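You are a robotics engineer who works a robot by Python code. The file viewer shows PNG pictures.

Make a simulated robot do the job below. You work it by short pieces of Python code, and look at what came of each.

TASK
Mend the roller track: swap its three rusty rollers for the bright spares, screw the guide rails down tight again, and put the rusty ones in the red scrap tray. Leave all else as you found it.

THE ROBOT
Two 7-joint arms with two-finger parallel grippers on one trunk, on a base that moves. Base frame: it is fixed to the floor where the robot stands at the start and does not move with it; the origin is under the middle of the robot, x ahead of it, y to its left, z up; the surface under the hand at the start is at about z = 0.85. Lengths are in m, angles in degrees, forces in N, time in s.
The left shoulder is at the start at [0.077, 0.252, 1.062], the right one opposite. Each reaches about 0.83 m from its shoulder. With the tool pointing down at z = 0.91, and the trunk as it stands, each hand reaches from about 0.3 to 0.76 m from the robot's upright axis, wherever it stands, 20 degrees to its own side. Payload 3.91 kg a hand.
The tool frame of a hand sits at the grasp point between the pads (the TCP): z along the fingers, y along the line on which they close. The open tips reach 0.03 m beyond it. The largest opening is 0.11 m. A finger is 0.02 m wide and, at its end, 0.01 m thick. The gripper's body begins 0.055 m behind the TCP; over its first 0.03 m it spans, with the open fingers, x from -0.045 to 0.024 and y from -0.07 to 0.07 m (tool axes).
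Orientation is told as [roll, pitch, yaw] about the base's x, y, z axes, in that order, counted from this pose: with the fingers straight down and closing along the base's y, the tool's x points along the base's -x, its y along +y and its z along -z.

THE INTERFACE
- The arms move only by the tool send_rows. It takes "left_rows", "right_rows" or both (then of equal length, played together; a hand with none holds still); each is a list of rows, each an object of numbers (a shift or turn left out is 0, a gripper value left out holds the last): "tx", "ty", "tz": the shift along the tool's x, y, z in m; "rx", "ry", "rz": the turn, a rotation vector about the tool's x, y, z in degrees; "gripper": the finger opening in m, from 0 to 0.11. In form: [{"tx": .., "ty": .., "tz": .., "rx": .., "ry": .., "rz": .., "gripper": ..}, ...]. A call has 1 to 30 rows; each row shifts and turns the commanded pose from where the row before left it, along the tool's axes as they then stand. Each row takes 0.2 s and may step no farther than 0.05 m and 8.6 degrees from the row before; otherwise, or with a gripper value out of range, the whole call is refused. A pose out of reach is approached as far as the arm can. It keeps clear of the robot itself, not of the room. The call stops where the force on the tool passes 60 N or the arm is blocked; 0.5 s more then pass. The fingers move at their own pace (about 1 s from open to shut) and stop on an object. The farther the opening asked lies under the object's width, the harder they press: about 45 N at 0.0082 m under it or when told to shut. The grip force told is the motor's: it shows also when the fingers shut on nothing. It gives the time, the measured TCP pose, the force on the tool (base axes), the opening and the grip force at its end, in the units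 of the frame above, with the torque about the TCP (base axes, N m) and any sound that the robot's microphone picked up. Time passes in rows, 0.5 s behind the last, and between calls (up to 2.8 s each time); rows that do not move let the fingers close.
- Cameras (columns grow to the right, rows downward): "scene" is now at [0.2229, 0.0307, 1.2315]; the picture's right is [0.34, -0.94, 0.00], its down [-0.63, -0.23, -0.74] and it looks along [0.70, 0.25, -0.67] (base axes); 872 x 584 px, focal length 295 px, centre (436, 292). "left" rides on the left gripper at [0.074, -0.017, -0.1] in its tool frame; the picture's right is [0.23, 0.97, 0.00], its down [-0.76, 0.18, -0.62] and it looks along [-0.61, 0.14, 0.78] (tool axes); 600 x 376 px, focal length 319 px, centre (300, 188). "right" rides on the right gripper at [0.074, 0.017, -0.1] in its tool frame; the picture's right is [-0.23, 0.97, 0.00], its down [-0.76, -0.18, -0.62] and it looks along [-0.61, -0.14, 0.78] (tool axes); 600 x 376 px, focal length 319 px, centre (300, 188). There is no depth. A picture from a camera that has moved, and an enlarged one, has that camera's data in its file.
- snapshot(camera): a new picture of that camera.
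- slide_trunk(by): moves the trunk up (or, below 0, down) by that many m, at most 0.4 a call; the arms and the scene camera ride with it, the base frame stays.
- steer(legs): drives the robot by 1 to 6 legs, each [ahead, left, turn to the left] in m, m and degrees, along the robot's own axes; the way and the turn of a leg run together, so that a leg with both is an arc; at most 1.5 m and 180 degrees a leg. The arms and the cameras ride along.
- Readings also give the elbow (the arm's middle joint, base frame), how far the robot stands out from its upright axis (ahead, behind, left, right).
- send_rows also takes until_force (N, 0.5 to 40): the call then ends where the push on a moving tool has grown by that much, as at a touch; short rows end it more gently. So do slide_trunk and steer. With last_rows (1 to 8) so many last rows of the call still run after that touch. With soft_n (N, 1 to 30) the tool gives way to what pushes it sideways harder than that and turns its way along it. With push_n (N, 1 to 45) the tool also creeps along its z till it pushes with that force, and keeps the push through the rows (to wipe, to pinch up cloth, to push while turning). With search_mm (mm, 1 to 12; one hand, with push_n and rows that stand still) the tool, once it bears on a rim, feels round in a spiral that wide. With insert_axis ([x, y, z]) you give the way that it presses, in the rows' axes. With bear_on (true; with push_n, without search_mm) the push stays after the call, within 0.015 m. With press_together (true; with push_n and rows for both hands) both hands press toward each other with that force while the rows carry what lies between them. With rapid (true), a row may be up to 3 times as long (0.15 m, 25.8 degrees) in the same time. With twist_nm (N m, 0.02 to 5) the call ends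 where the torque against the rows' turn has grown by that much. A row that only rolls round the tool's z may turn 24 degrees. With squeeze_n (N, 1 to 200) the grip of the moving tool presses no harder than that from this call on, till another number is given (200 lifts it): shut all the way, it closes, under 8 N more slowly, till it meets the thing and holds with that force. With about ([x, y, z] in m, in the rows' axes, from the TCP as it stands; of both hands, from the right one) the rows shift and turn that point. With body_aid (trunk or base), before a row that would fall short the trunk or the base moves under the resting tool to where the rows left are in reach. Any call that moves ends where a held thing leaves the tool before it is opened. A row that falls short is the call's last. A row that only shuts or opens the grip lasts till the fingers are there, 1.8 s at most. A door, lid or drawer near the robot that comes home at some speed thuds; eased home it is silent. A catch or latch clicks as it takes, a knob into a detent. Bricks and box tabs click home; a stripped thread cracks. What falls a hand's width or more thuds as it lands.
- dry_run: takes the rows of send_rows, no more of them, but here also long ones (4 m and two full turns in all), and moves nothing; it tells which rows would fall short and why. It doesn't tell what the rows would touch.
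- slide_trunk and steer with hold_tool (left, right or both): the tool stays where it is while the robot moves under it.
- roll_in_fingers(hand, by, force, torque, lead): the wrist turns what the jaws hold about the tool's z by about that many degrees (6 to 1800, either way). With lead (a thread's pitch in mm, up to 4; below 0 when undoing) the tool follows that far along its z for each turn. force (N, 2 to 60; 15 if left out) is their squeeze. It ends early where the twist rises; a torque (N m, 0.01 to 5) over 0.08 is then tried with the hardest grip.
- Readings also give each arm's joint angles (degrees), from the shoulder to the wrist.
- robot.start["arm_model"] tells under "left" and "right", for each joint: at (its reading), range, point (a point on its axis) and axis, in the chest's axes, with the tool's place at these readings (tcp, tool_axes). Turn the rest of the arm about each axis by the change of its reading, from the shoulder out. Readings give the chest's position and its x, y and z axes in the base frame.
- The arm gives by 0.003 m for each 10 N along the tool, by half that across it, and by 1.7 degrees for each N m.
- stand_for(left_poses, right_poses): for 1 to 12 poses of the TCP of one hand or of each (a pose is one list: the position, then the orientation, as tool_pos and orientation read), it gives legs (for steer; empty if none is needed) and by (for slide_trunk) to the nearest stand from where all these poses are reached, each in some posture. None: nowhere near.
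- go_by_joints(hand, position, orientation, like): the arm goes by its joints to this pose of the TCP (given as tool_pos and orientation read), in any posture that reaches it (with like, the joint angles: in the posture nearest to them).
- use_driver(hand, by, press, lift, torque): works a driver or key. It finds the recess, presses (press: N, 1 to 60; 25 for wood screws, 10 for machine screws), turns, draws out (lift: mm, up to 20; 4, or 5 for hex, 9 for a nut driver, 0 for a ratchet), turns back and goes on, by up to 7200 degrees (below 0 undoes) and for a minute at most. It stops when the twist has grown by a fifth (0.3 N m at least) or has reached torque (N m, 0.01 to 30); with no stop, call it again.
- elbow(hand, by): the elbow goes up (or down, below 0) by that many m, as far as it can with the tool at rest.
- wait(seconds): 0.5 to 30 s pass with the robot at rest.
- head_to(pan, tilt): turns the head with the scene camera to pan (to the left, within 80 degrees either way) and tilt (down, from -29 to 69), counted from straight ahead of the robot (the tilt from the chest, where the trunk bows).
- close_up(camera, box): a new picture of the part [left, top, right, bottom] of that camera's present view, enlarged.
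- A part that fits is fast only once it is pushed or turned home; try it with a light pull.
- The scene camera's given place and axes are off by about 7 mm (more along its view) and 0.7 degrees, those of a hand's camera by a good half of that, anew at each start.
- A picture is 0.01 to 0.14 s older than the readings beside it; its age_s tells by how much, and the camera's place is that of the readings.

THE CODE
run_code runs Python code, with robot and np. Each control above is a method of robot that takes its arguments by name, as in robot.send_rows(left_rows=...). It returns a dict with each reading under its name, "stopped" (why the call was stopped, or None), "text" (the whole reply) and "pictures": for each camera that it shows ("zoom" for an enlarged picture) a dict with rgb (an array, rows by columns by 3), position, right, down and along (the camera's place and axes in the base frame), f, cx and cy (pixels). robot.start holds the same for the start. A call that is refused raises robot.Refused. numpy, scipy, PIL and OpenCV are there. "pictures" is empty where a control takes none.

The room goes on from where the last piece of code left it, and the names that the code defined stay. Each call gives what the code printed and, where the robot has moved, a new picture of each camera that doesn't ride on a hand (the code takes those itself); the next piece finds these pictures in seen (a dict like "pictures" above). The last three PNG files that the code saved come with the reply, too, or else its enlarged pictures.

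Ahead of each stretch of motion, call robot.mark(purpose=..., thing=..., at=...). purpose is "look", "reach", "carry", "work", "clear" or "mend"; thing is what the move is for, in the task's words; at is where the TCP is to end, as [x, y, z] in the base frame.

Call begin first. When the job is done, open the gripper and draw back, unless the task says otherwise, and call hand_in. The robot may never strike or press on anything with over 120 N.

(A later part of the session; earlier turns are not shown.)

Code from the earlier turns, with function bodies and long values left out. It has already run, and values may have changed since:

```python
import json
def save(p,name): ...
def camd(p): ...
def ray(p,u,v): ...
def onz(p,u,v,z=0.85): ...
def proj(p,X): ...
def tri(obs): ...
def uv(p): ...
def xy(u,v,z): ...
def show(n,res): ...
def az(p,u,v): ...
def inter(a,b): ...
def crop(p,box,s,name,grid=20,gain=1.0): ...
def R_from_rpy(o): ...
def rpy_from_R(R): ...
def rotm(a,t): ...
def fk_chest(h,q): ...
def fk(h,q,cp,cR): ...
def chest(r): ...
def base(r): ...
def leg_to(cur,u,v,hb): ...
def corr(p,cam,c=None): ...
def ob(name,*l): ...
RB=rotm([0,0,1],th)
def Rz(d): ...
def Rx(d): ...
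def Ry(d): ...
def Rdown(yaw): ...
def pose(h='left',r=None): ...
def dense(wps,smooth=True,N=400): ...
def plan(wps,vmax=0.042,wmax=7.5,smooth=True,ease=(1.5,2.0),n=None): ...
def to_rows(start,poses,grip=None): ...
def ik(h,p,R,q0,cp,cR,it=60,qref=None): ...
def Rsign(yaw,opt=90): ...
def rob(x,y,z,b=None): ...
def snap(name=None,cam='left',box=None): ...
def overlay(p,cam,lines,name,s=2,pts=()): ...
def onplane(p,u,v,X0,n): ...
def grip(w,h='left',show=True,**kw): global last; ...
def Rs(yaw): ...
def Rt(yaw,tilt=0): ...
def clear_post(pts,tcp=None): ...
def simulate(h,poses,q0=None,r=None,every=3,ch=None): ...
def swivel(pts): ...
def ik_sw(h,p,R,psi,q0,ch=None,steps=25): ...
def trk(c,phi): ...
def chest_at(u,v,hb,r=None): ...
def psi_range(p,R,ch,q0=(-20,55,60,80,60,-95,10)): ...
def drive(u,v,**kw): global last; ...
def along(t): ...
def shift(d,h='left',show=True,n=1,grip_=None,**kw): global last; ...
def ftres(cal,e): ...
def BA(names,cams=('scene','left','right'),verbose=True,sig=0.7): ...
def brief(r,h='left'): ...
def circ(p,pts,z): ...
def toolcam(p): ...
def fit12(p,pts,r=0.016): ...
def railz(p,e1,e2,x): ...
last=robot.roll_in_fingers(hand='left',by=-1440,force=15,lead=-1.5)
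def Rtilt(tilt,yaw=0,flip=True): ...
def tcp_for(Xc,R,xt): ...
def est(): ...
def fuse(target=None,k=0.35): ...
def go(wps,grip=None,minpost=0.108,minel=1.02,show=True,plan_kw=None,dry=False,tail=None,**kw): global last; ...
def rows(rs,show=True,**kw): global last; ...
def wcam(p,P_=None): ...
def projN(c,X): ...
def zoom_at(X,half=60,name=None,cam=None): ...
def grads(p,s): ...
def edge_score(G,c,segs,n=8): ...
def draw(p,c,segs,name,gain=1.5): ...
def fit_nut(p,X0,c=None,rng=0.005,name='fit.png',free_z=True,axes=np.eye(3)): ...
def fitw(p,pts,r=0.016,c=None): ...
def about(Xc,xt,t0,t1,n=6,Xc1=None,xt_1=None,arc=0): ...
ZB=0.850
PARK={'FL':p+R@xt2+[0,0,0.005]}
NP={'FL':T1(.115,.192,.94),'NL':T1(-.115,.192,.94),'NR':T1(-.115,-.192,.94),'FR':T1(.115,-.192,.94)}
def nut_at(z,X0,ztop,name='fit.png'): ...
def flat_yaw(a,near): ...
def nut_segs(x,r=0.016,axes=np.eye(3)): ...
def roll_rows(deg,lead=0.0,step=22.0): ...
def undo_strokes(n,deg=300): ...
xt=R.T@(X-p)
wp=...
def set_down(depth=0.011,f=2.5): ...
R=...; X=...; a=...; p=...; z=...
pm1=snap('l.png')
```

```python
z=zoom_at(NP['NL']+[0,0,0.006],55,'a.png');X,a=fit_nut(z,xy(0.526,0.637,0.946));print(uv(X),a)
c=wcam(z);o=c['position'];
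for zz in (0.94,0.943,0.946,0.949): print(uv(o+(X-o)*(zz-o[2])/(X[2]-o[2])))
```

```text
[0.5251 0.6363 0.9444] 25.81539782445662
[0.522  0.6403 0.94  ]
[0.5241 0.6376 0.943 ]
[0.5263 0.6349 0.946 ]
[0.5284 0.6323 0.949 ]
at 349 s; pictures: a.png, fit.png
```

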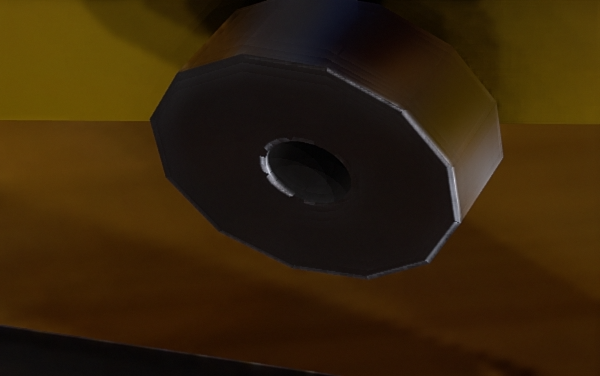

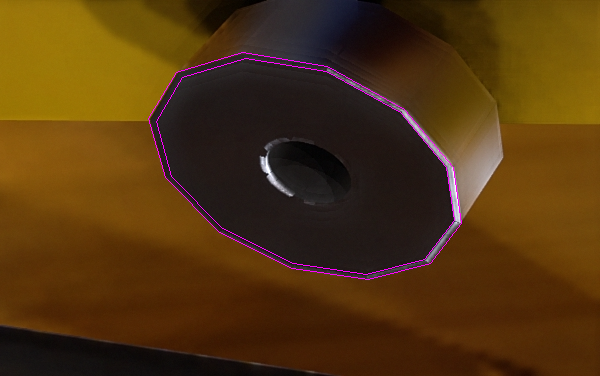

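```python
XN=xy(0.526,0.637,0.9445)
robot.mark(purpose="mend",thing="near left thumb nut",at=(XN+[0,0,0.017]).tolist())
yaw=flat_yaw(25.8,165)
go([(XN+[0,0,0.048],Rt(yaw)),(XN+[0,0,0.04],Rt(yaw)),(XN+[0,0,0.017],Rt(yaw))],grip=0.046,plan_kw=dict(vmax=0.025))
z=zoom_at(XN,70,'a.png');X,a=fit_nut(z,XN);p,R=est();print(uv(X),a,R.T@(X-p))
```

```text
t=351.6 left uvz=[0.5272 0.6361 0.962 ] rpyB=[ -0.4  -0.3 160.6] F=[ 0.2 -0.2 -0.5] M=[-0.01 -0.01  0.04] w=0.0454 g=0.1 q=[87.9, 138.2, -127.0, 53.6, 126.9, -61.7, 118.8] el=[0.336 0.43  1.282]
[0.525  0.6367 0.9436] 25.945006155069315 [-0.0013  0.0005  0.018 ]
at 352 s; pictures: scene, a.png, fit.png
```

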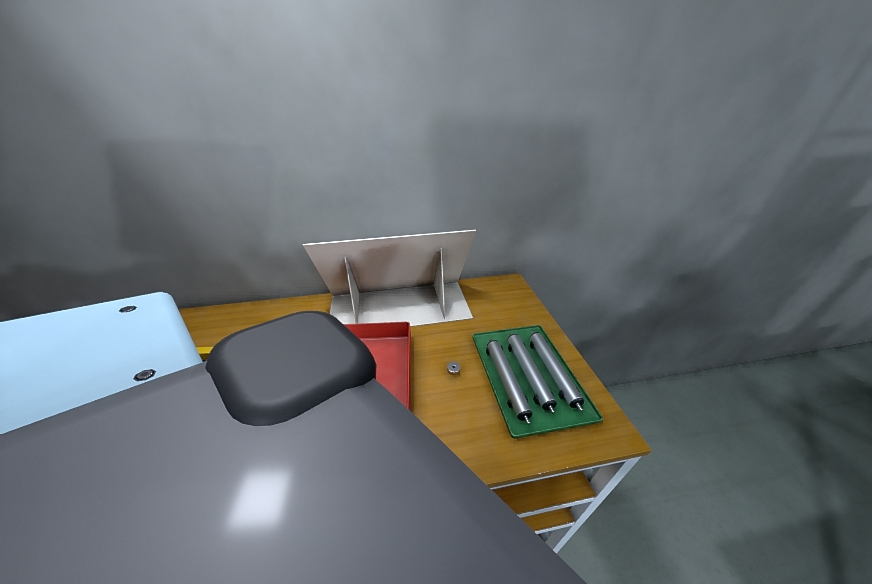

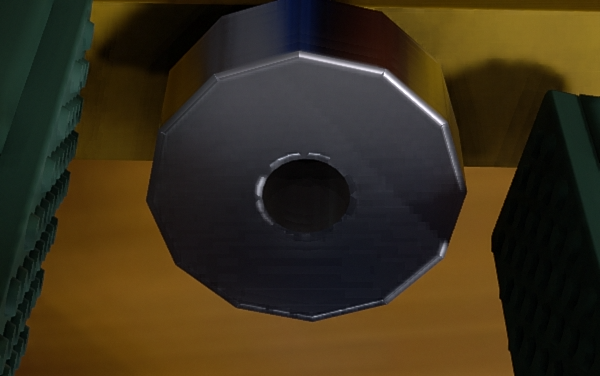

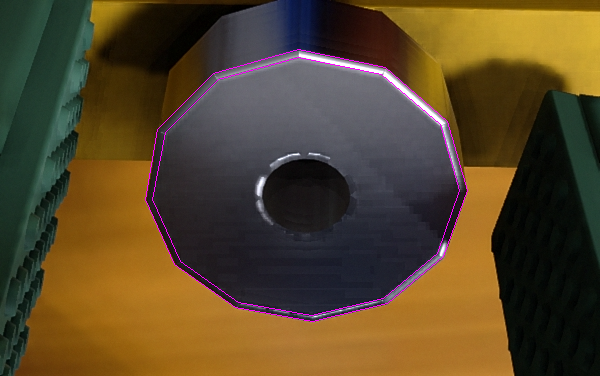

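```python
rows([dict(tx=-0.0007,ty=0.0005,tz=0.001,gripper=0.038)],show=False)
rows([{'gripper':0.0}],squeeze_n=22)
z=zoom_at(XN,70,'a.png');p,R=est();X,a=fit_nut(z,XN,name=None);print(uv(X),a,R.T@(X-p))
rows([dict(tz=-0.0015),dict(tz=-0.0015),{},{},{}]);print(last.get('left_mean force'))
z=zoom_at(XN+[0,0,0.003],70,'b.png');p,R=est();X,a=fit_nut(z,XN+[0,0,0.002]);print(uv(X),a,R.T@(X-p))
```

```text
t=353.0 left uvz=[0.5251 0.6361 0.9605] rpyB=[ -0.3  -0.3 160.6] F=[-1.2  0.3 -0.1] M=[ 0.01 -0.   -0.01] w=0.0312 g=20.3 q=[88.0, 138.4, -127.1, 53.8, 126.9, -61.6, 118.7] el=[0.334 0.43  1.28 ]
[0.5257 0.6364 0.9435] 25.911822251853003 [ 0.0003 -0.0001  0.0171]
t=354.2 left uvz=[0.5248 0.6365 0.9637] rpyB=[ -0.3  -0.3 160.6] F=[-0.4 -1.3 -1.2] M=[ 0.02 -0.   -0.02] w=0.0313 g=20.9 q=[87.6, 138.6, -126.7, 54.1, 126.9, -61.8, 118.8] el=[0.337 0.432 1.282]
[-0.2, -0.44, -1.94]
[0.5255 0.6365 0.9465] 26.09967272205843 [ 0.0003 -0.      0.0171]
at 354 s; pictures: scene, a.png, b.png, fit.png
```

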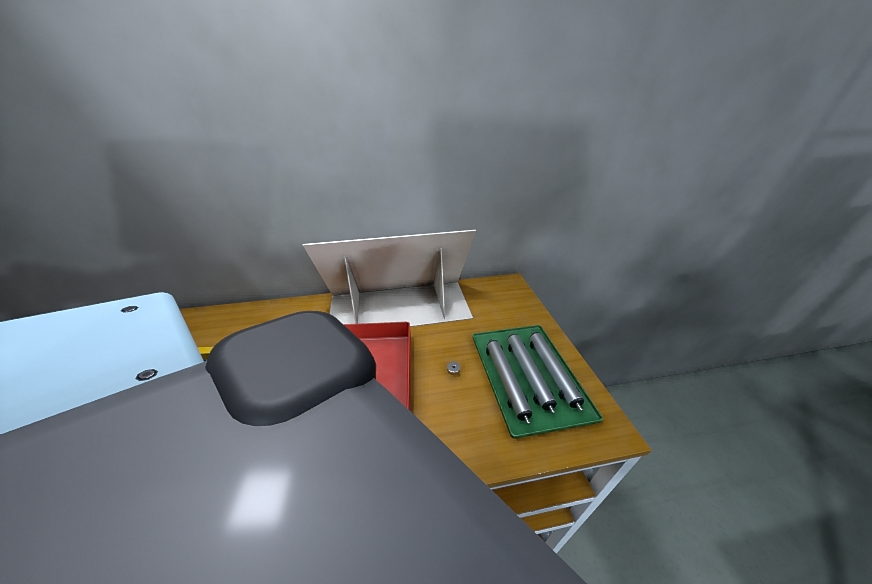

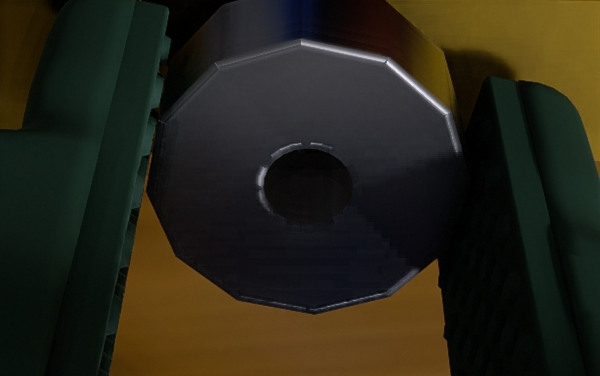

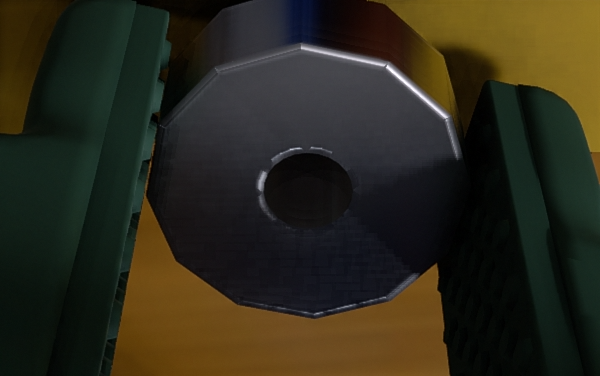

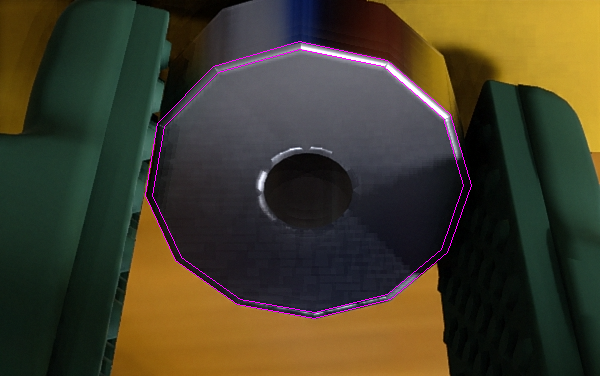

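```python
def mean_f(): return np.round(RB.T@np.array(last.get('left_mean force',last['left_ft_force'])),2)
rows([dict(tz=-0.002)]*3+[{},{},{}],until_force=8);print(mean_f())
z=zoom_at(XN+[0,0,0.009],70,'b.png');p,R=est();X,a=fit_nut(z,p+R@np.array([0,0,0.0171]));print(uv(X),a,R.T@(X-p))
pm2=snap('l.png')
```

```text
t=355.5 left uvz=[0.524  0.6375 0.9704] rpyB=[ -0.3  -0.3 160.5] F=[-0.8 -0.2 -0.4] M=[ 0.01  0.02 -0.05] w=0.0313 g=20.5 q=[86.7, 139.0, -125.9, 54.5, 127.1, -62.2, 118.8] el=[0.332 0.429 1.285]
[-0.05 -0.43 -0.53]
[0.525  0.6369 0.9528] 25.740848193345602 [ 0.0003 -0.      0.0172]
at 356 s; pictures: scene, b.png, fit.png, l.png
```

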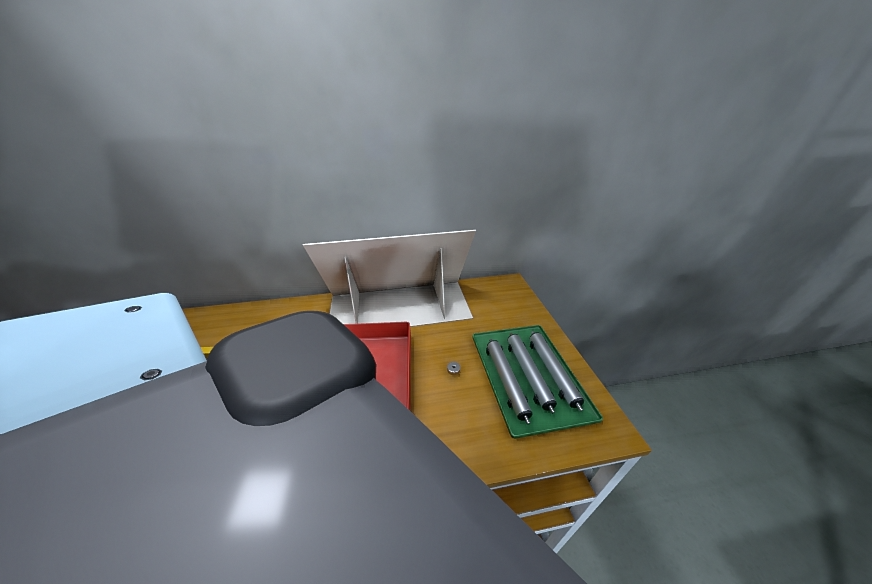

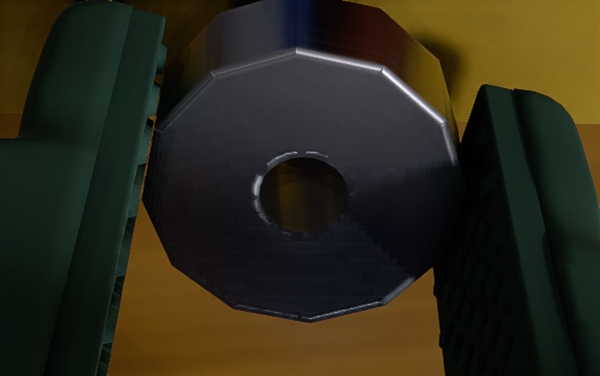

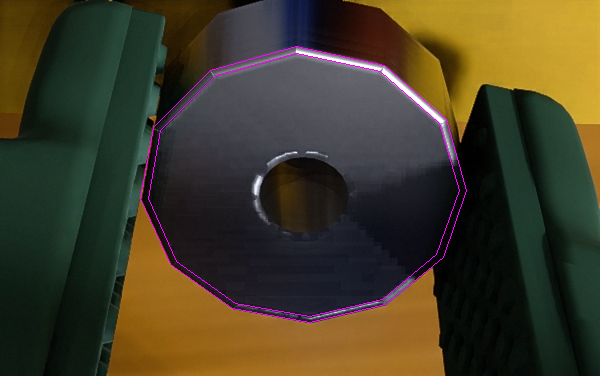

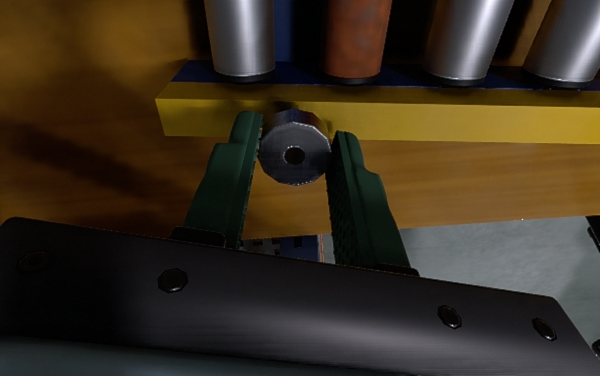

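```python
p,R=est();xt=np.array([0.0003,0,0.0172])
robot.mark(purpose="carry",thing="near left thumb nut",at=(PARK['NL']+[0,0,0.018]).tolist())
go([(p+[0,0,0.022],R)],plan_kw=dict(vmax=0.01,ease=(0,0)),show=False)
assert not last['stopped'] and last['left_width']>0.028
wp=[(xy(0.55,0.55,0.997),Rt(148)),(xy(0.60,0.22,0.997),Rt(80)),(xy(0.57,-0.12,0.98),Rt(10)),(PARK['NL']+[0,0,0.055],Rt(0)),(PARK['NL']+[0,0,0.024],Rt(0))]
go(wp,plan_kw=dict(vmax=0.038,wmax=7.5),dry=True)
if not last['stopped'] and set_down():
    p,R=est();PARK['NL']=p+R@xt;print(uv(PARK['NL']))
    robot.mark(purpose="clear",thing="near left thumb nut",at=(p+[0,0,0.06]).tolist())
    rows([{'gripper':0.044}],show=False)
    z=zoom_at(PARK['NL'],70);X,a=fit_nut(z,PARK['NL']);print(uv(X),a);PARK['NL']=X
```

```text
t=362.1 left uvz=[ 0.5589 -0.1875  0.8905] rpyB=[-0.1 -0.3  0.4] F=[ 0.1 -0.4 -1.5] M=[-0.01  0.   -0.02] w=0.0313 g=21.1 q=[55.5, 55.6, -62.0, 103.8, 64.8, -85.9, 98.6] el=[0.575 0.118 1.115]
t=363.7 left uvz=[ 0.5584 -0.1859  0.8841] rpyB=[-0.1 -0.2  0.5] F=[0.5 0.3 0.3] M=[-0.    0.03 -0.03] w=0.0313 g=20.6 q=[54.9, 55.3, -62.2, 103.2, 64.2, -85.2, 98.5] el=[0.574 0.123 1.112]
    ["stopped in row 5 (left hand): the force on the tool changed by as much as was asked; the commanded pose now lies on the row's line, as far along as the tool got"]
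[ 0.5582 -0.1859  0.8669]
[ 0.5579 -0.186   0.8674] 15.746286318267432
at 364 s; pictures: scene, fit.png
```

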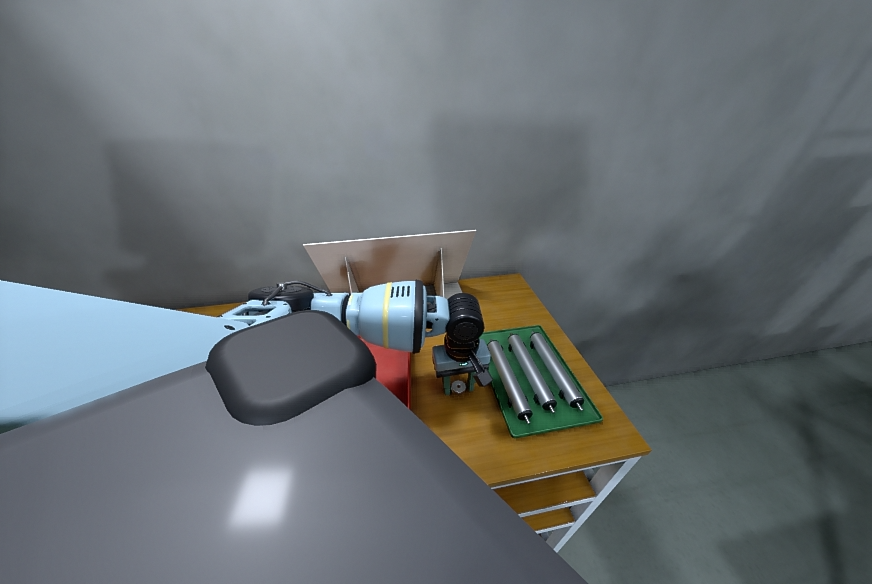

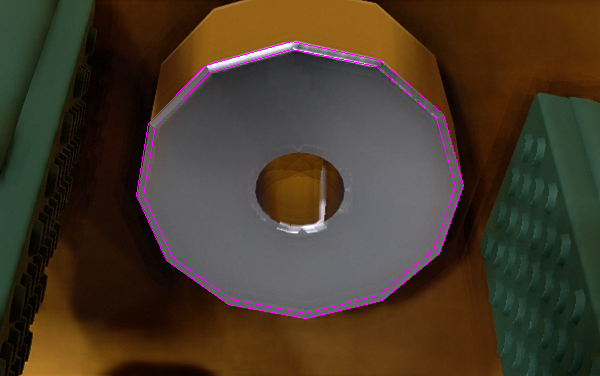

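```python
NP['NL']=xy(0.5257,0.6367,0.939);NP['FR']=xy(0.705,0.227,0.939);NP['NR']=xy(0.4775,0.2557,0.939)
p,R=est()
robot.mark(purpose="reach",thing="far right thumb nut",at=(NP['FR']+[0,0,0.017]).tolist())
wp=[(p+[0,0,0.05],Rt(-8)),(xy(0.59,-0.11,0.99),Rt(-50)),(xy(0.66,0.10,1.005),Rt(-125)),(NP['FR']+[0,0,0.058],Rt(-190))]
q=simulate('left',plan([est()]+wp,wmax=8.2),every=4)
q=simulate('left',[(NP['FR']+[0,0,0.017],Rt(-190+a)) for a in range(0,311,10)],q,every=6)
```

```text
0 [ 0.558 -0.186  0.902] [ 56.  56. -62. 105.  66. -87.  96.] err 0.000 elbow [0.58 0.12 1.12] post 0.559 0.530
4 [ 0.575 -0.148  0.979] [ 62.  66. -59. 113.  75. -92.  64.] err 0.000 elbow [0.59 0.16 1.17] post 0.528 0.511
8 [ 0.605 -0.069  0.996] [ 60.  82. -59. 118.  82. -85.  23.] err 0.000 elbow [0.57 0.24 1.22] post 0.453 0.452
12 [0.637 0.03  1.003] [ 56. 101. -63. 119.  89. -73. -24.] err 0.000 elbow [0.53 0.31 1.28] post 0.373 0.373
16 [0.665 0.116 1.005] [ 56. 112. -70. 114.  96. -64. -73.] err 0.000 elbow [0.49 0.34 1.32] post 0.328 0.328
20 [0.689 0.183 1.002] [  59.  116.  -78.  107.  101.  -61. -120.] err 0.000 elbow [0.47 0.35 1.34] post 0.306 0.306
24 [0.705 0.227 0.997] [  61.  118.  -83.  100.  103.  -61. -155.] err 0.000 elbow [0.47 0.36 1.33] post 0.297 0.297
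min post elbow 0.297 link 0.297, min elbow z 1.12, max err 0.0001
0 [0.705 0.227 0.956] [  61.  114.  -88.   98.  102.  -55. -154.] err 0.000 elbow [0.48 0.35 1.32] post 0.309 0.309
6 [0.705 0.227 0.956] [ 57. 114. -86.  98. 104. -53. -95.] err 0.000 elbow [0.48 0.35 1.33] post 0.315 0.315
12 [0.705 0.227 0.956] [ 51. 114. -83.  98. 106. -51. -36.] err 0.000 elbow [0.49 0.34 1.33] post 0.322 0.322
18 [0.705 0.227 0.956] [ 45. 115. -80.  98. 109. -48.  23.] err 0.000 elbow [0.49 0.33 1.34] post 0.332 0.332
24 [0.705 0.227 0.956] [ 38. 115. -76.  98. 113. -45.  81.] err 0.000 elbow [0.5  0.32 1.36] post 0.345 0.345
30 [0.705 0.227 0.956] [ 28. 116. -72.  98. 119. -41. 138.] err 0.000 elbow [0.51 0.3  1.37] post 0.363 0.363
31 [0.705 0.227 0.956] [ 26. 117. -71.  98. 121. -40. 148.] err 0.000 elbow [0.51 0.3  1.37] post 0.367 0.367
min post elbow 0.309 link 0.309, min elbow z 1.32, max err 0.0002
at 364 s; pictures: none, as the robot has not moved
```

```python
wp[-1]=(NP['FR']+[0,0,0.058],Rt(-185))
go(wp,plan_kw=dict(wmax=8.2),dry=True)
def aim_nut(X0,ztop=None,name='fit.png',half=60):
    z=zoom_at(X0,half);X,a=fit_nut(z,X0,name=name);c=wcam(z);o=c['position']
    print('fit',uv(X),round(a,1))
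    if ztop is not None: X=o+(X-o)*(ztop-o[2])/(X[2]-o[2])
    return X+est()[1][:,0]*0.0003,a
X,a=aim_nut(NP['FR'],0.939,'a.png');print(uv(X))
assert np.linalg.norm(X-NP['FR'])<0.006
R=est()[1]
go([(X+[0,0,0.04],R),(X+[0,0,0.017],R)],grip=0.044,plan_kw=dict(vmax=0.02))
X,a=aim_nut(X,half=70);p,R=est();d=R.T@(X-p);print(d)
```

```text
t=369.6 left uvz=[0.7073 0.2249 0.9976] rpyB=[ -0.1  -0.4 174.7] F=[-0.3  0.7  0.4] M=[0.02 0.04 0.03] w=0.0444 g=0.2 q=[60.9, 117.1, -82.4, 99.6, 103.9, -61.0, -150.2] el=[0.47  0.356 1.334]
fit [0.7029 0.2277 0.9392] 28.9
[0.7031 0.2276 0.939 ]
t=370.8 left uvz=[0.7048 0.2271 0.9558] rpyB=[ -0.1  -0.4 174.8] F=[-0.4 -0.6  0.1] M=[-0.01 -0.01  0.02] w=0.0444 g=0.1 q=[60.0, 113.8, -87.8, 98.2, 102.8, -54.5, -149.5] el=[0.487 0.35  1.32 ]
fit [0.7035 0.2266 0.9396] 29.1
[0.0002 0.0008 0.0163]
at 371 s; pictures: scene, a.png, fit.png
```

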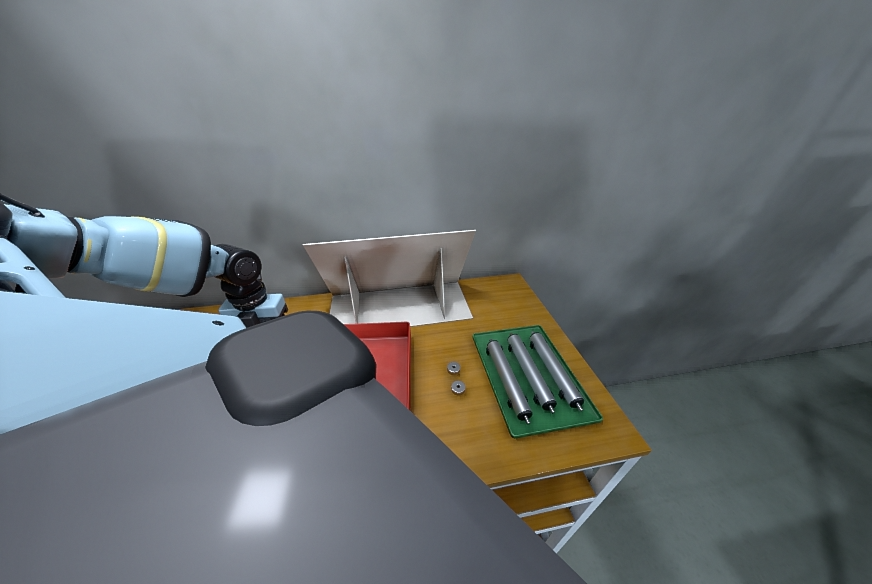

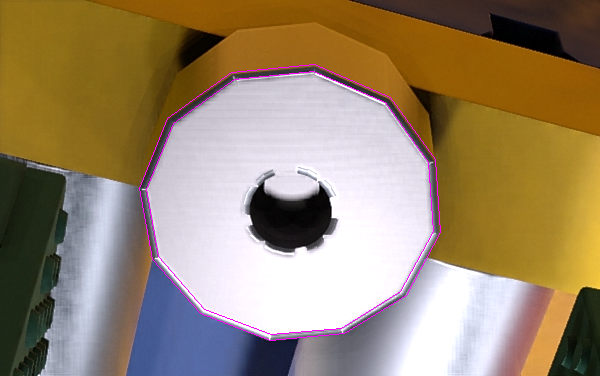

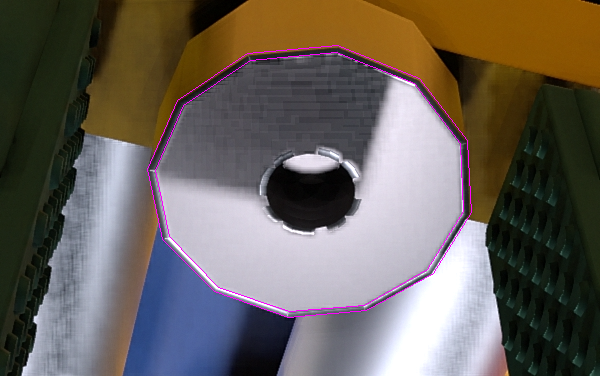

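```python
def allow():
    l=[x for x in last['text'].split('\n') if x.startswith('left joints allow')]
    return json.loads(l[0].split(':')[1]) if l else None
print(allow())
def undo_nut(name,d,deg=315,n=6):
    robot.mark(purpose="work",thing=name,at=est()[0].tolist())
    rows([dict(tx=float(d[0]),ty=float(d[1]),tz=float(np.clip(d[2]-0.0168,-0.002,0.003)),gripper=0.038),{},{'gripper':0.0}],squeeze_n=22)
    rows(roll_rows(-deg,lead=-0.00125*deg/360))
    assert not last['stopped']
    undo_strokes(n-1,deg)
def undo_strokes(n,deg=315):
    for i in range(n):
        rows([{'gripper':0.040}]+roll_rows(deg)+[{},{},{'gripper':0.0}],show=False,squeeze_n=18)
        assert not last['stopped'] and 0.028<last['left_width']<0.033,(last['stopped'],last['left_width'])
        w0=last['left_width']
        rows(roll_rows(-deg,lead=-0.00125*deg/360),show=False)
        print(i,w0,last['left_width'],np.round(RB.T@np.array(last['left_ft_force']),1),last['left_moment'][2],last['left_joint angles'][6],last['left_tool_pos'][2],last['stopped'])
        assert not last['stopped'] and np.linalg.norm(last['left_ft_force'])<14
def lift_nut():
    rows([dict(tz=-0.002)]*5+[{},{},{}],until_force=7);print(mean_f())
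    p,R=est();z=zoom_at(p+R@np.array([0,0,0.0172]),70);X,a=fit_nut(z,p+R@np.array([0,0,0.0175]));xt=R.T@(X-p);print(uv(X),xt)
    return xt
assert allow()[1]<=-310
NP['FR']=X
undo_nut("far right thumb nut",d)
xt=lift_nut()
```

```text
[20.0, -360.0]
t=372.2 left uvz=[0.704  0.2258 0.9566] rpyB=[ -0.2  -0.4 174.8] F=[ 1.   0.2 -0.5] M=[ 0.01  0.02 -0.01] w=0.0312 g=20.7 q=[59.9, 113.8, -87.7, 98.4, 102.6, -54.6, -149.3] el=[0.487 0.35  1.32 ]
t=375.8 left uvz=[0.7054 0.2261 0.956 ] rpyB=[  0.2   0.  129.7] F=[-1.  -3.2 -0.3] M=[ 0.08  0.02 -0.01] w=0.0312 g=20.7 q=[22.8, 116.9, -69.4, 98.2, 122.7, -38.5, 156.5] el=[0.517 0.299 1.378]
0 0.0314 0.0314 [-0.9  0.2 -0.5] -0.05 156.5 0.9587 None
1 0.0314 0.0314 [-0.4 -2.5  0.8] 0.04 156.4 0.9593 None
2 0.0314 0.0314 [-2.4  0.9 -2.3] -0.02 157.8 0.9606 None
3 0.0314 0.0314 [-3.   1.2 -0.3] -0.01 157.9 0.9616 None
4 0.0314 0.0313 [-0.1  0.  -1. ] 0.0 158.1 0.9649 None
t=420.9 left uvz=[0.7058 0.2258 0.9751] rpyB=[  0.2  -0.5 129.6] F=[ 0.3 -0.3 -0.8] M=[ 0.    0.02 -0.03] w=0.0313 g=17.1 q=[27.4, 118.7, -70.1, 99.2, 120.9, -42.3, 157.6] el=[0.505 0.304 1.384]
[-0.19 -0.07 -0.89]
[0.7046 0.2265 0.9551] [-0.001  -0.      0.0192]
at 421 s; pictures: scene, fit.png
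```

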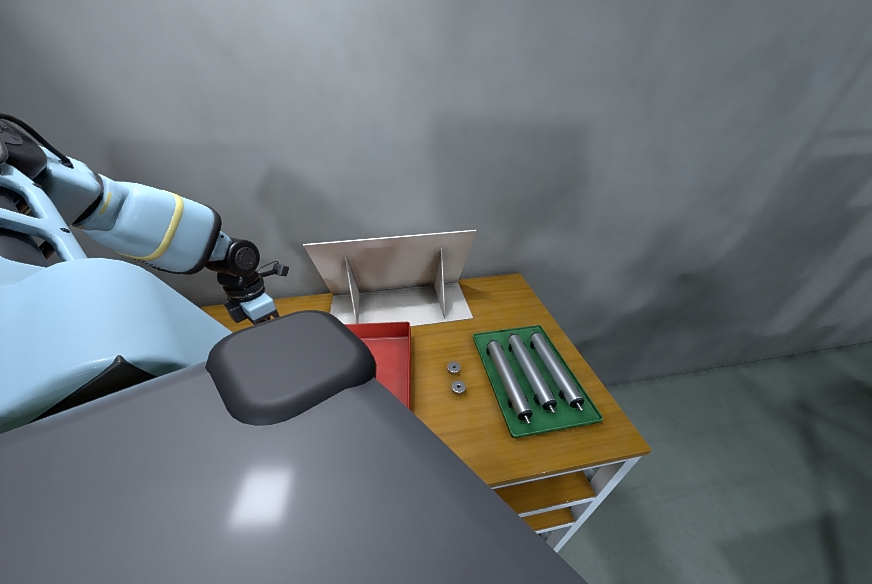

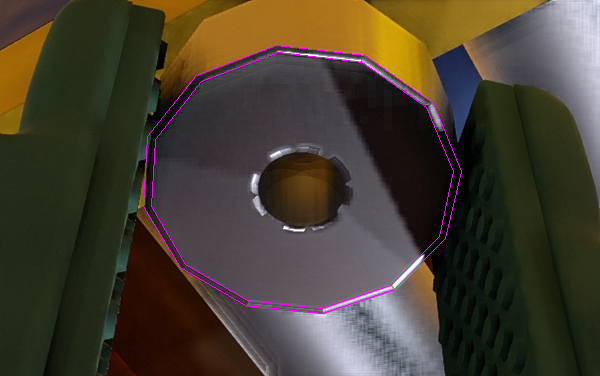

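```python
def park_nut(key,name,spot,mid):
    p,R=est()
    robot.mark(purpose="carry",thing=name,at=(spot+[0,0,0.018]).tolist())
    go([(p+[0,0,0.02],R)],plan_kw=dict(vmax=0.01,ease=(0,0)),show=False)
    assert not last['stopped'] and last['left_width']>0.028
    wp=mid+[(spot+[0,0,0.055],Rt(0)),(spot+[0,0,xt[2]+0.005],Rt(0))]
    simulate('left',plan([est()]+wp),every=4)
    go(wp,plan_kw=dict(vmax=0.038,wmax=7.5),dry=True)
    assert not last['stopped']
    assert set_down()
    p,R=est();PARK[key]=p+R@xt
    robot.mark(purpose="clear",thing=name,at=(p+[0,0,0.06]).tolist())
    rows([{'gripper':0.044}],show=False)
    z=zoom_at(PARK[key],70);X,a=fit_nut(z,PARK[key]);print(uv(X),a);PARK[key]=X
park_nut('FR',"far right thumb nut",xy(0.50,-0.183,0.8675),[(xy(0.64,0.09,0.997),Rt(80)),(xy(0.53,-0.125,0.98),Rt(10))])
p,R=est()
wp=[(p+[0,0,0.05],Rt(-8)),(xy(0.52,-0.11,0.99),Rt(-50)),(xy(0.53,0.10,1.005),Rt(-115)),(NP['NR']+[0,0,0.058],Rt(-160))]
q=simulate('left',plan([est()]+wp,wmax=8.2),every=4)
q=simulate('left',[(NP['NR']+[0,0,0.017],Rt(-160+a)) for a in range(0,316,15)],q,every=4)
```

```text
0 [0.702 0.218 0.995] [ 28. 121. -69. 102. 121. -44. 156.] err 0.000 elbow [0.5 0.3 1.4] post 0.360 0.360
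4 [0.664 0.14  0.997] [ 26. 121. -59. 114. 109. -45. 148.] err 0.000 elbow [0.5  0.29 1.4 ] post 0.371 0.371
8 [0.624 0.057 0.997] [ 21. 115. -44. 122.  97. -52. 142.] err 0.000 elbow [0.53 0.28 1.37] post 0.390 0.390
12 [ 0.58  -0.028  0.992] [ 12.  93. -18. 126.  83. -76. 132.] err 0.000 elbow [0.56 0.27 1.26] post 0.418 0.418
16 [ 0.531 -0.122  0.98 ] [  35.   59.  -28.  124.   67. -106.  111.] err 0.000 elbow [0.56 0.18 1.1 ] post 0.501 0.496
20 [ 0.5   -0.183  0.892] [  37.   46.  -41.  113.   53. -100.  101.] err 0.000 elbow [0.53 0.12 1.04] post 0.544 0.529
min post elbow 0.360 link 0.360, min elbow z 1.04, max err 0.0002
t=426.7 left uvz=[ 0.5    -0.1849  0.8934] rpyB=[-0.1 -0.1  0. ] F=[ 0.4  0.6 -0.1] M=[ 0.01 -0.03 -0.02] w=0.0313 g=16.9 q=[42.5, 49.1, -48.2, 113.1, 56.3, -96.3, 103.7] el=[0.549 0.121 1.064]
t=428.3 left uvz=[ 0.4992 -0.1843  0.8864] rpyB=[-0.1 -0.1  0.1] F=[-0.1 -0.3  0.2] M=[-0.02  0.    0.01] w=0.0313 g=17.0 q=[41.9, 48.9, -48.5, 112.3, 55.6, -95.4, 103.4] el=[0.548 0.122 1.064]
    ["stopped in row 5 (left hand): the force on the tool changed by as much as was asked; the commanded pose now lies on the row's line, as far along as the tool got"]
[ 0.4999 -0.1845  0.8674] 21.478606396257845
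0 [ 0.499 -0.184  0.904] [ 43.  50. -48. 114.  57. -97. 102.] err 0.000 elbow [0.55 0.12 1.07] post 0.552 0.531
4 [ 0.509 -0.151  0.978] [  49.   59.  -46.  123.   69. -101.   75.] err 0.000 elbow [0.57 0.15 1.12] post 0.534 0.518
8 [ 0.526 -0.072  0.995] [ 43.  79. -43. 132.  77. -90.  40.] err 0.000 elbow [0.57 0.23 1.19] post 0.456 0.455
12 [0.532 0.034 1.004] [ 36. 110. -51. 140.  84. -62.  -2.] err 0.000 elbow [0.52 0.31 1.34] post 0.368 0.368
16 [0.523 0.142 1.004] [ 38. 131. -73. 143.  86. -41. -52.] err 0.000 elbow [0.44 0.33 1.43] post 0.322 0.322
20 [0.482 0.246 0.998] [  37.  143.  -97.  143.   85.  -24. -103.] err 0.000 elbow [0.39 0.33 1.47] post 0.312 0.312
21 [0.478 0.256 0.997] [  37.  144.  -99.  142.   86.  -22. -108.] err 0.000 elbow [0.38 0.33 1.47] post 0.313 0.313
min post elbow 0.312 link 0.312, min elbow z 1.07, max err 0.0002
0 [0.478 0.256 0.956] [  43.  136. -105.  140.   69.  -24.  -94.] err 0.000 elbow [0.41 0.35 1.43] post 0.291 0.291
4 [0.478 0.256 0.956] [  58.  140. -110.  140.   73.  -36.  -42.] err 0.000 elbow [0.36 0.39 1.4 ] post 0.251 0.251
8 [0.478 0.256 0.956] [  69.  143. -112.  140.   73.  -46.   14.] err 0.000 elbow [0.33 0.41 1.37] post 0.229 0.229
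12 [0.478 0.256 0.956] [  77.  146. -114.  140.   73.  -53.   71.] err 0.000 elbow [0.3  0.42 1.34] post 0.216 0.216
16 [0.478 0.256 0.956] [  81.  147. -114.  140.   73.  -56.  130.] err 0.000 elbow [0.29 0.43 1.32] post 0.212 0.212
20 [0.478 0.256 0.956] [ 102.  147. -115.  140.   70.  -76.  172.] err 0.075 elbow [0.29 0.44 1.23] post 0.204 0.204
21 [0.478 0.256 0.956] [ 138.  147. -110.  143.   57. -115.  172.] err 0.162 elbow [0.33 0.38 1.08] post 0.257 0.257
min post elbow 0.204 link 0.204, min elbow z 1.08, max err 0.1618
at 429 s; pictures: scene, fit.png
```

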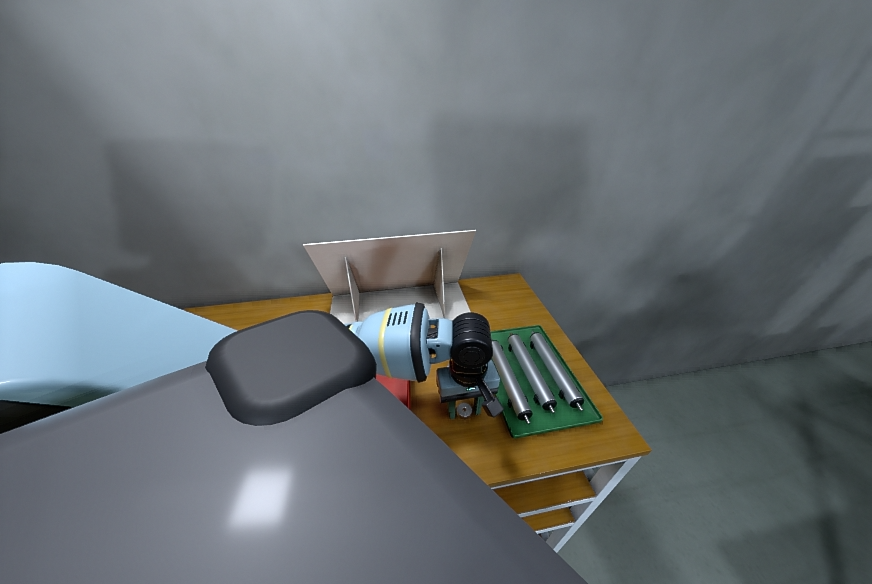

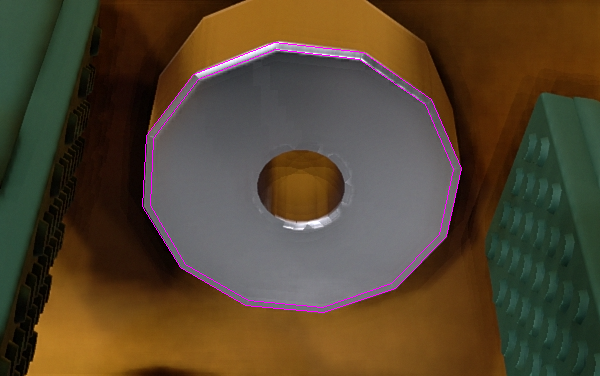

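```python
p,R=est()
wp=[(p+[0,0,0.05],Rt(-10)),(xy(0.53,-0.11,0.985),Rt(-60)),(xy(0.55,0.10,0.99),Rt(-140)),(NP['NR']+xy(0.012,0.008,0.048),Rt(-212))]
q=simulate('left',plan([est()]+wp,wmax=8.4),every=4)
st=[(NP['NR']+[0,0,0.017],Rt(-212+a)) for a in range(0,316,15)]
q=simulate('left',st,q,every=4)
ps=plan([est()]+wp,wmax=8.4)[1::2]+[wp[-1]]+[(NP['NR']+[0,0,0.017],Rt(-212+a)) for a in range(0,316,35)]
print(robot.dry_run(left_rows=to_rows(est(),ps))['text'])
```

```text
0 [ 0.499 -0.184  0.904] [ 43.  50. -48. 114.  58. -97. 101.] err 0.000 elbow [0.55 0.12 1.07] post 0.552 0.531
4 [ 0.513 -0.157  0.973] [  50.   58.  -47.  121.   68. -101.   71.] err 0.000 elbow [0.57 0.14 1.12] post 0.539 0.521
8 [ 0.534 -0.091  0.986] [ 45.  74. -45. 128.  75. -92.  34.] err 0.000 elbow [0.58 0.21 1.18] post 0.473 0.471
12 [ 0.545 -0.002  0.989] [ 38.  98. -48. 135.  81. -71.  -6.] err 0.000 elbow [0.55 0.29 1.28] post 0.395 0.395
16 [0.55 0.09 0.99] [ 36. 119. -63. 138.  85. -50. -53.] err 0.000 elbow [0.49 0.32 1.38] post 0.346 0.346
20 [0.537 0.169 0.99 ] [  37.  131.  -78.  139.   87.  -36. -100.] err 0.000 elbow [0.45 0.33 1.43] post 0.324 0.324
24 [0.502 0.244 0.988] [  36.  139.  -94.  139.   87.  -24. -148.] err 0.000 elbow [0.41 0.33 1.46] post 0.316 0.316
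26 [0.49  0.264 0.987] [  36.  141.  -99.  139.   88.  -20. -162.] err 0.000 elbow [0.4  0.33 1.47] post 0.316 0.316
min post elbow 0.316 link 0.316, min elbow z 1.07, max err 0.0001
0 [0.478 0.256 0.956] [  41.  136. -104.  140.   68.  -23. -144.] err 0.000 elbow [0.41 0.35 1.43] post 0.298 0.298
4 [0.478 0.256 0.956] [  57.  139. -109.  140.   72.  -35.  -93.] err 0.000 elbow [0.37 0.39 1.4 ] post 0.255 0.255
8 [0.478 0.256 0.956] [  68.  142. -112.  140.   73.  -44.  -38.] err 0.000 elbow [0.33 0.41 1.37] post 0.231 0.231
12 [0.478 0.256 0.956] [  77.  145. -114.  140.   73.  -52.   19.] err 0.000 elbow [0.31 0.42 1.34] post 0.217 0.217
16 [0.478 0.256 0.956] [  81.  147. -114.  140.   73.  -56.   78.] err 0.000 elbow [0.29 0.43 1.32] post 0.212 0.212
20 [0.478 0.256 0.956] [  81.  147. -114.  140.   73.  -56.  138.] err 0.000 elbow [0.29 0.43 1.32] post 0.212 0.212
21 [0.478 0.256 0.956] [  81.  147. -114.  140.   73.  -56.  153.] err 0.000 elbow [0.29 0.43 1.32] post 0.212 0.212
min post elbow 0.212 link 0.212, min elbow z 1.32, max err 0.0002
every row is in reach
at 429 s; pictures: scene
```

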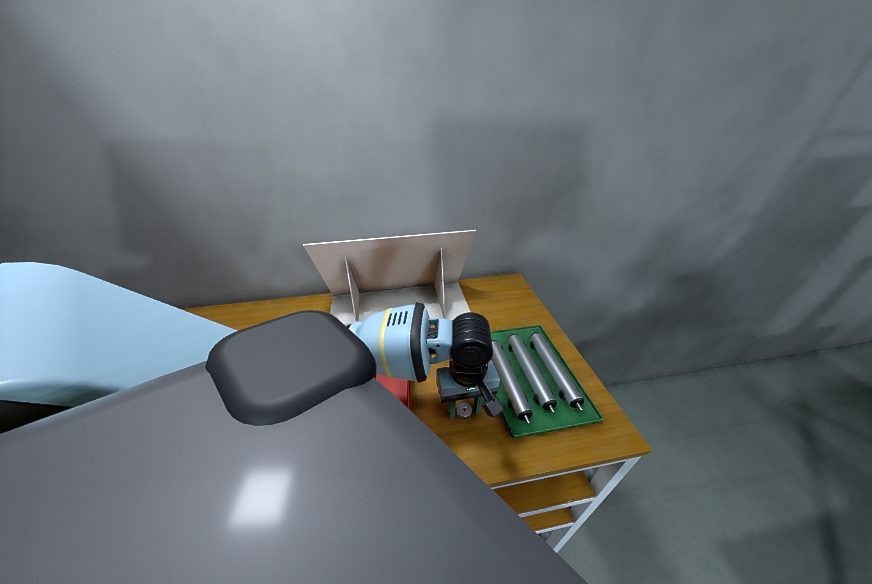

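```python
robot.mark(purpose="reach",thing="near right thumb nut",at=(NP['NR']+[0,0,0.017]).tolist())
wp[-1]=(wp[-1][0],Rt(-205))
go(wp,plan_kw=dict(wmax=8.4))
X,a=aim_nut(NP['NR'],0.939,'a.png');print(uv(X))
assert np.linalg.norm(X-NP['NR'])<0.006
go([(X+[0,0,0.036],Rt(-210)),(X+[0,0,0.017],Rt(-212))],grip=0.044,plan_kw=dict(vmax=0.018))
X,a=aim_nut(X,half=70);p,R=est();d=R.T@(X-p);print(d,allow())
```

```text
t=434.4 left uvz=[0.4926 0.2642 0.9865] rpyB=[  0.2   0.  154.7] F=[0.5 0.1 1.6] M=[ 0.01 -0.01 -0.03] w=0.0443 g=0.1 q=[37.2, 140.8, -99.2, 138.5, 88.4, -21.5, -155.9] el=[0.395 0.33  1.463]
fit [0.4774 0.2542 0.9405] 28.6
[0.4768 0.2542 0.939 ]
t=435.5 left uvz=[0.4767 0.2545 0.9556] rpyB=[  0.2   0.1 148.2] F=[ 0.3 -0.3 -0.2] M=[ 0.02 -0.03  0.01] w=0.0443 g=0.0 q=[41.0, 135.3, -104.1, 139.6, 68.4, -22.7, -143.9] el=[0.41  0.346 1.432]
fit [0.4776 0.2531 0.9404] 28.6
[0.0016 0.0006 0.0155] [190.0, -330.0]
at 436 s; pictures: scene, a.png, fit.png
```

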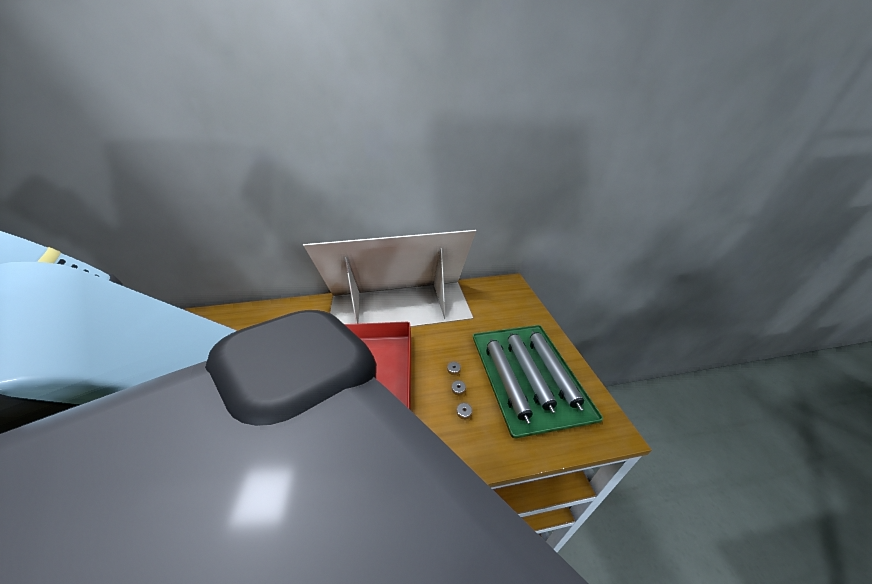

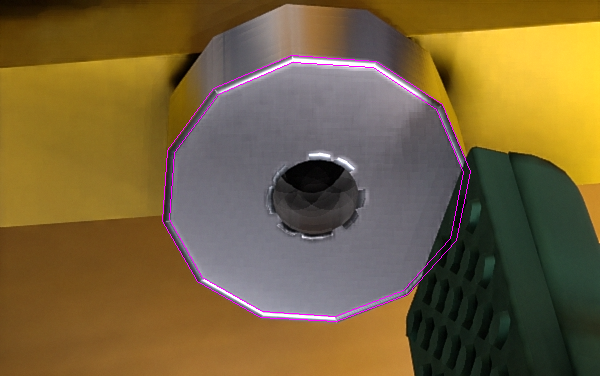

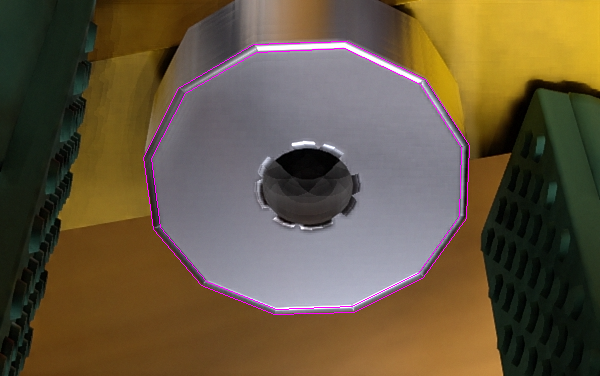

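```python
NP['NR']=X
undo_nut("near right thumb nut",np.array([0.0012,0.0006,0.016]))
xt=lift_nut()
```

```text
t=436.8 left uvz=[0.4788 0.2541 0.9552] rpyB=[  0.2   0.2 148.1] F=[ 3.7 -0.9  0.5] M=[-0.03  0.02 -0.02] w=0.0302 g=21.0 q=[40.8, 135.4, -103.7, 139.7, 68.6, -22.7, -143.9] el=[0.412 0.346 1.434]
t=440.5 left uvz=[0.479  0.2542 0.9563] rpyB=[  0.    0.  103.1] F=[0.4 4.  0.8] M=[-0.07  0.03 -0.05] w=0.029 g=20.3 q=[65.4, 141.5, -110.9, 140.0, 73.5, -42.5, 158.8] el=[0.342 0.405 1.38 ]
0 0.0291 0.0291 [2.3 0.6 1. ] -0.04 158.5 0.9593 None
1 0.0291 0.0291 [0.7 0.4 4. ] -0.04 158.3 0.9602 None
2 0.0291 0.0291 [ 0.4 -1.5  0.1] 0.0 157.9 0.9607 None
3 0.0291 0.0291 [ 0.3  0.8 -0.1] 0.01 159.2 0.9629 None
4 0.0292 0.0291 [-0.2 -0.3 -0.2] 0.01 158.6 0.9635 None
t=485.4 left uvz=[0.4779 0.2536 0.9742] rpyB=[  0.    0.1 102.8] F=[ 0.8 -0.6 -0.5] M=[-0.03 -0.03  0.02] w=0.0291 g=15.9 q=[60.9, 143.3, -106.9, 141.1, 77.7, -40.7, 156.5] el=[0.337 0.397 1.401]
[ 0.12 -0.06 -0.62]
[0.4781 0.254  0.9552] [-0.0002 -0.      0.0187]
at 485 s; pictures: scene, fit.png
```

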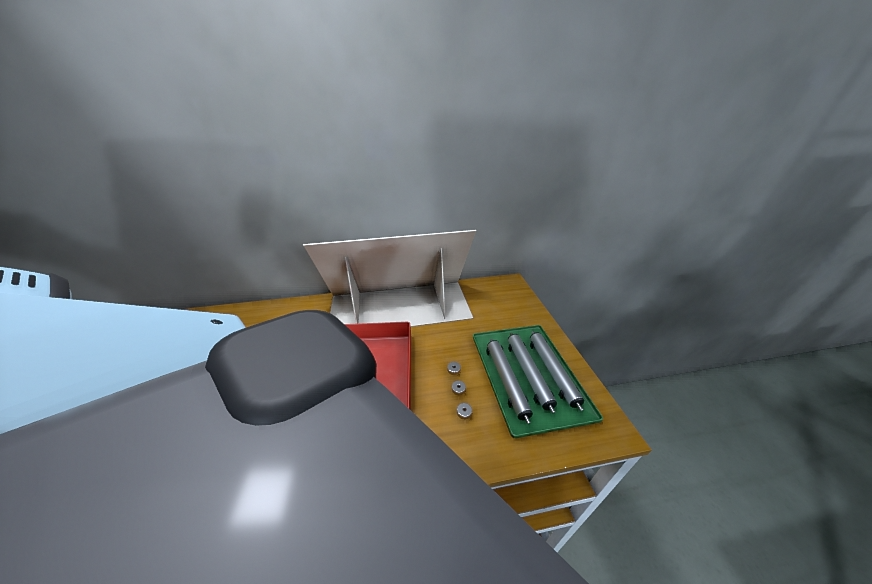

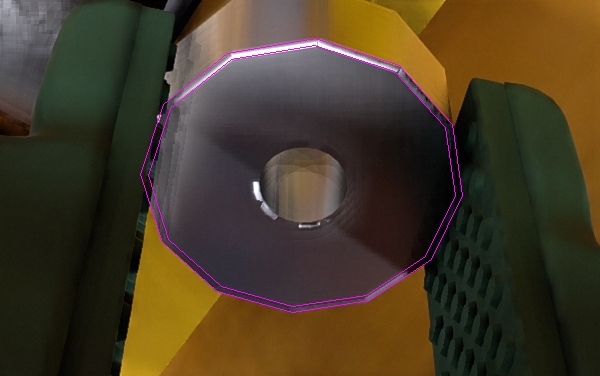

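```python
def park_nut(key,name,spot,mid,up=0.02):
    p,R=est()
    robot.mark(purpose="carry",thing=name,at=(spot+[0,0,0.018]).tolist())
    go([(p+[0,0,up],R)],plan_kw=dict(vmax=0.01,ease=(0,0)),show=False)
    assert not last['stopped'] and last['left_width']>0.028
    wp=mid+[(spot+[0,0,0.055],Rt(0)),(spot+[0,0,xt[2]+0.005],Rt(0))]
    simulate('left',plan([est()]+wp),every=4)
    go(wp,plan_kw=dict(vmax=0.038,wmax=7.5),dry=True)
    assert not last['stopped']
    assert set_down()
    p,R=est();PARK[key]=p+R@xt
    robot.mark(purpose="clear",thing=name,at=(p+[0,0,0.06]).tolist())
    rows([{'gripper':0.044}],show=False)
    z=zoom_at(PARK[key],70);X,a=fit_nut(z,PARK[key]);print(uv(X),a);PARK[key]=X
park_nut('NR',"near right thumb nut",xy(0.675,-0.19,0.8675),[(xy(0.57,0.14,0.99),Rt(70)),(xy(0.66,-0.13,0.98),Rt(8))],up=0.014)
```

```text
0 [0.488 0.244 0.988] [  61.  144. -102.  142.   82.  -44.  153.] err 0.000 elbow [0.34 0.39 1.4 ] post 0.246 0.246
4 [0.571 0.139 0.99 ] [ 61. 122. -83. 133.  86. -57. 139.] err 0.000 elbow [0.45 0.37 1.35] post 0.283 0.283
8 [0.621 0.012 0.988] [ 62.  97. -69. 121.  85. -74. 120.] err 0.000 elbow [0.54 0.3  1.27] post 0.385 0.385
12 [ 0.658 -0.122  0.981] [ 68.  71. -65. 101.  79. -87.  93.] err 0.000 elbow [0.59 0.18 1.19] post 0.513 0.500
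16 [ 0.675 -0.19   0.891] [ 66.  55. -68.  81.  73. -80.  79.] err 0.000 elbow [0.59 0.1  1.14] post 0.583 0.536
min post elbow 0.246 link 0.246, min elbow z 1.14, max err 0.0000
t=490.4 left uvz=[ 0.6756 -0.1886  0.8915] rpyB=[-0.2 -0.2  0.1] F=[ 0.2  0.4 -0.2] M=[0.   0.   0.01] w=0.0291 g=16.3 q=[64.5, 55.1, -66.6, 80.8, 71.7, -80.7, 78.5] el=[0.585 0.099 1.139]
t=491.8 left uvz=[ 0.6745 -0.1893  0.8869] rpyB=[-0.1 -0.2  0.1] F=[-0.6  0.2 -0.3] M=[ 0.    0.01 -0.03] w=0.0291 g=16.3 q=[64.1, 54.6, -66.6, 80.1, 71.4, -80.2, 78.2] el=[0.587 0.096 1.138]
    ["stopped in row 4 (left hand): the force on the tool changed by as much as was asked; the commanded pose now lies on the row's line, as far along as the tool got"]
[ 0.6746 -0.1895  0.8684] 7.712566100379091
at 492 s; pictures: scene, fit.png
```

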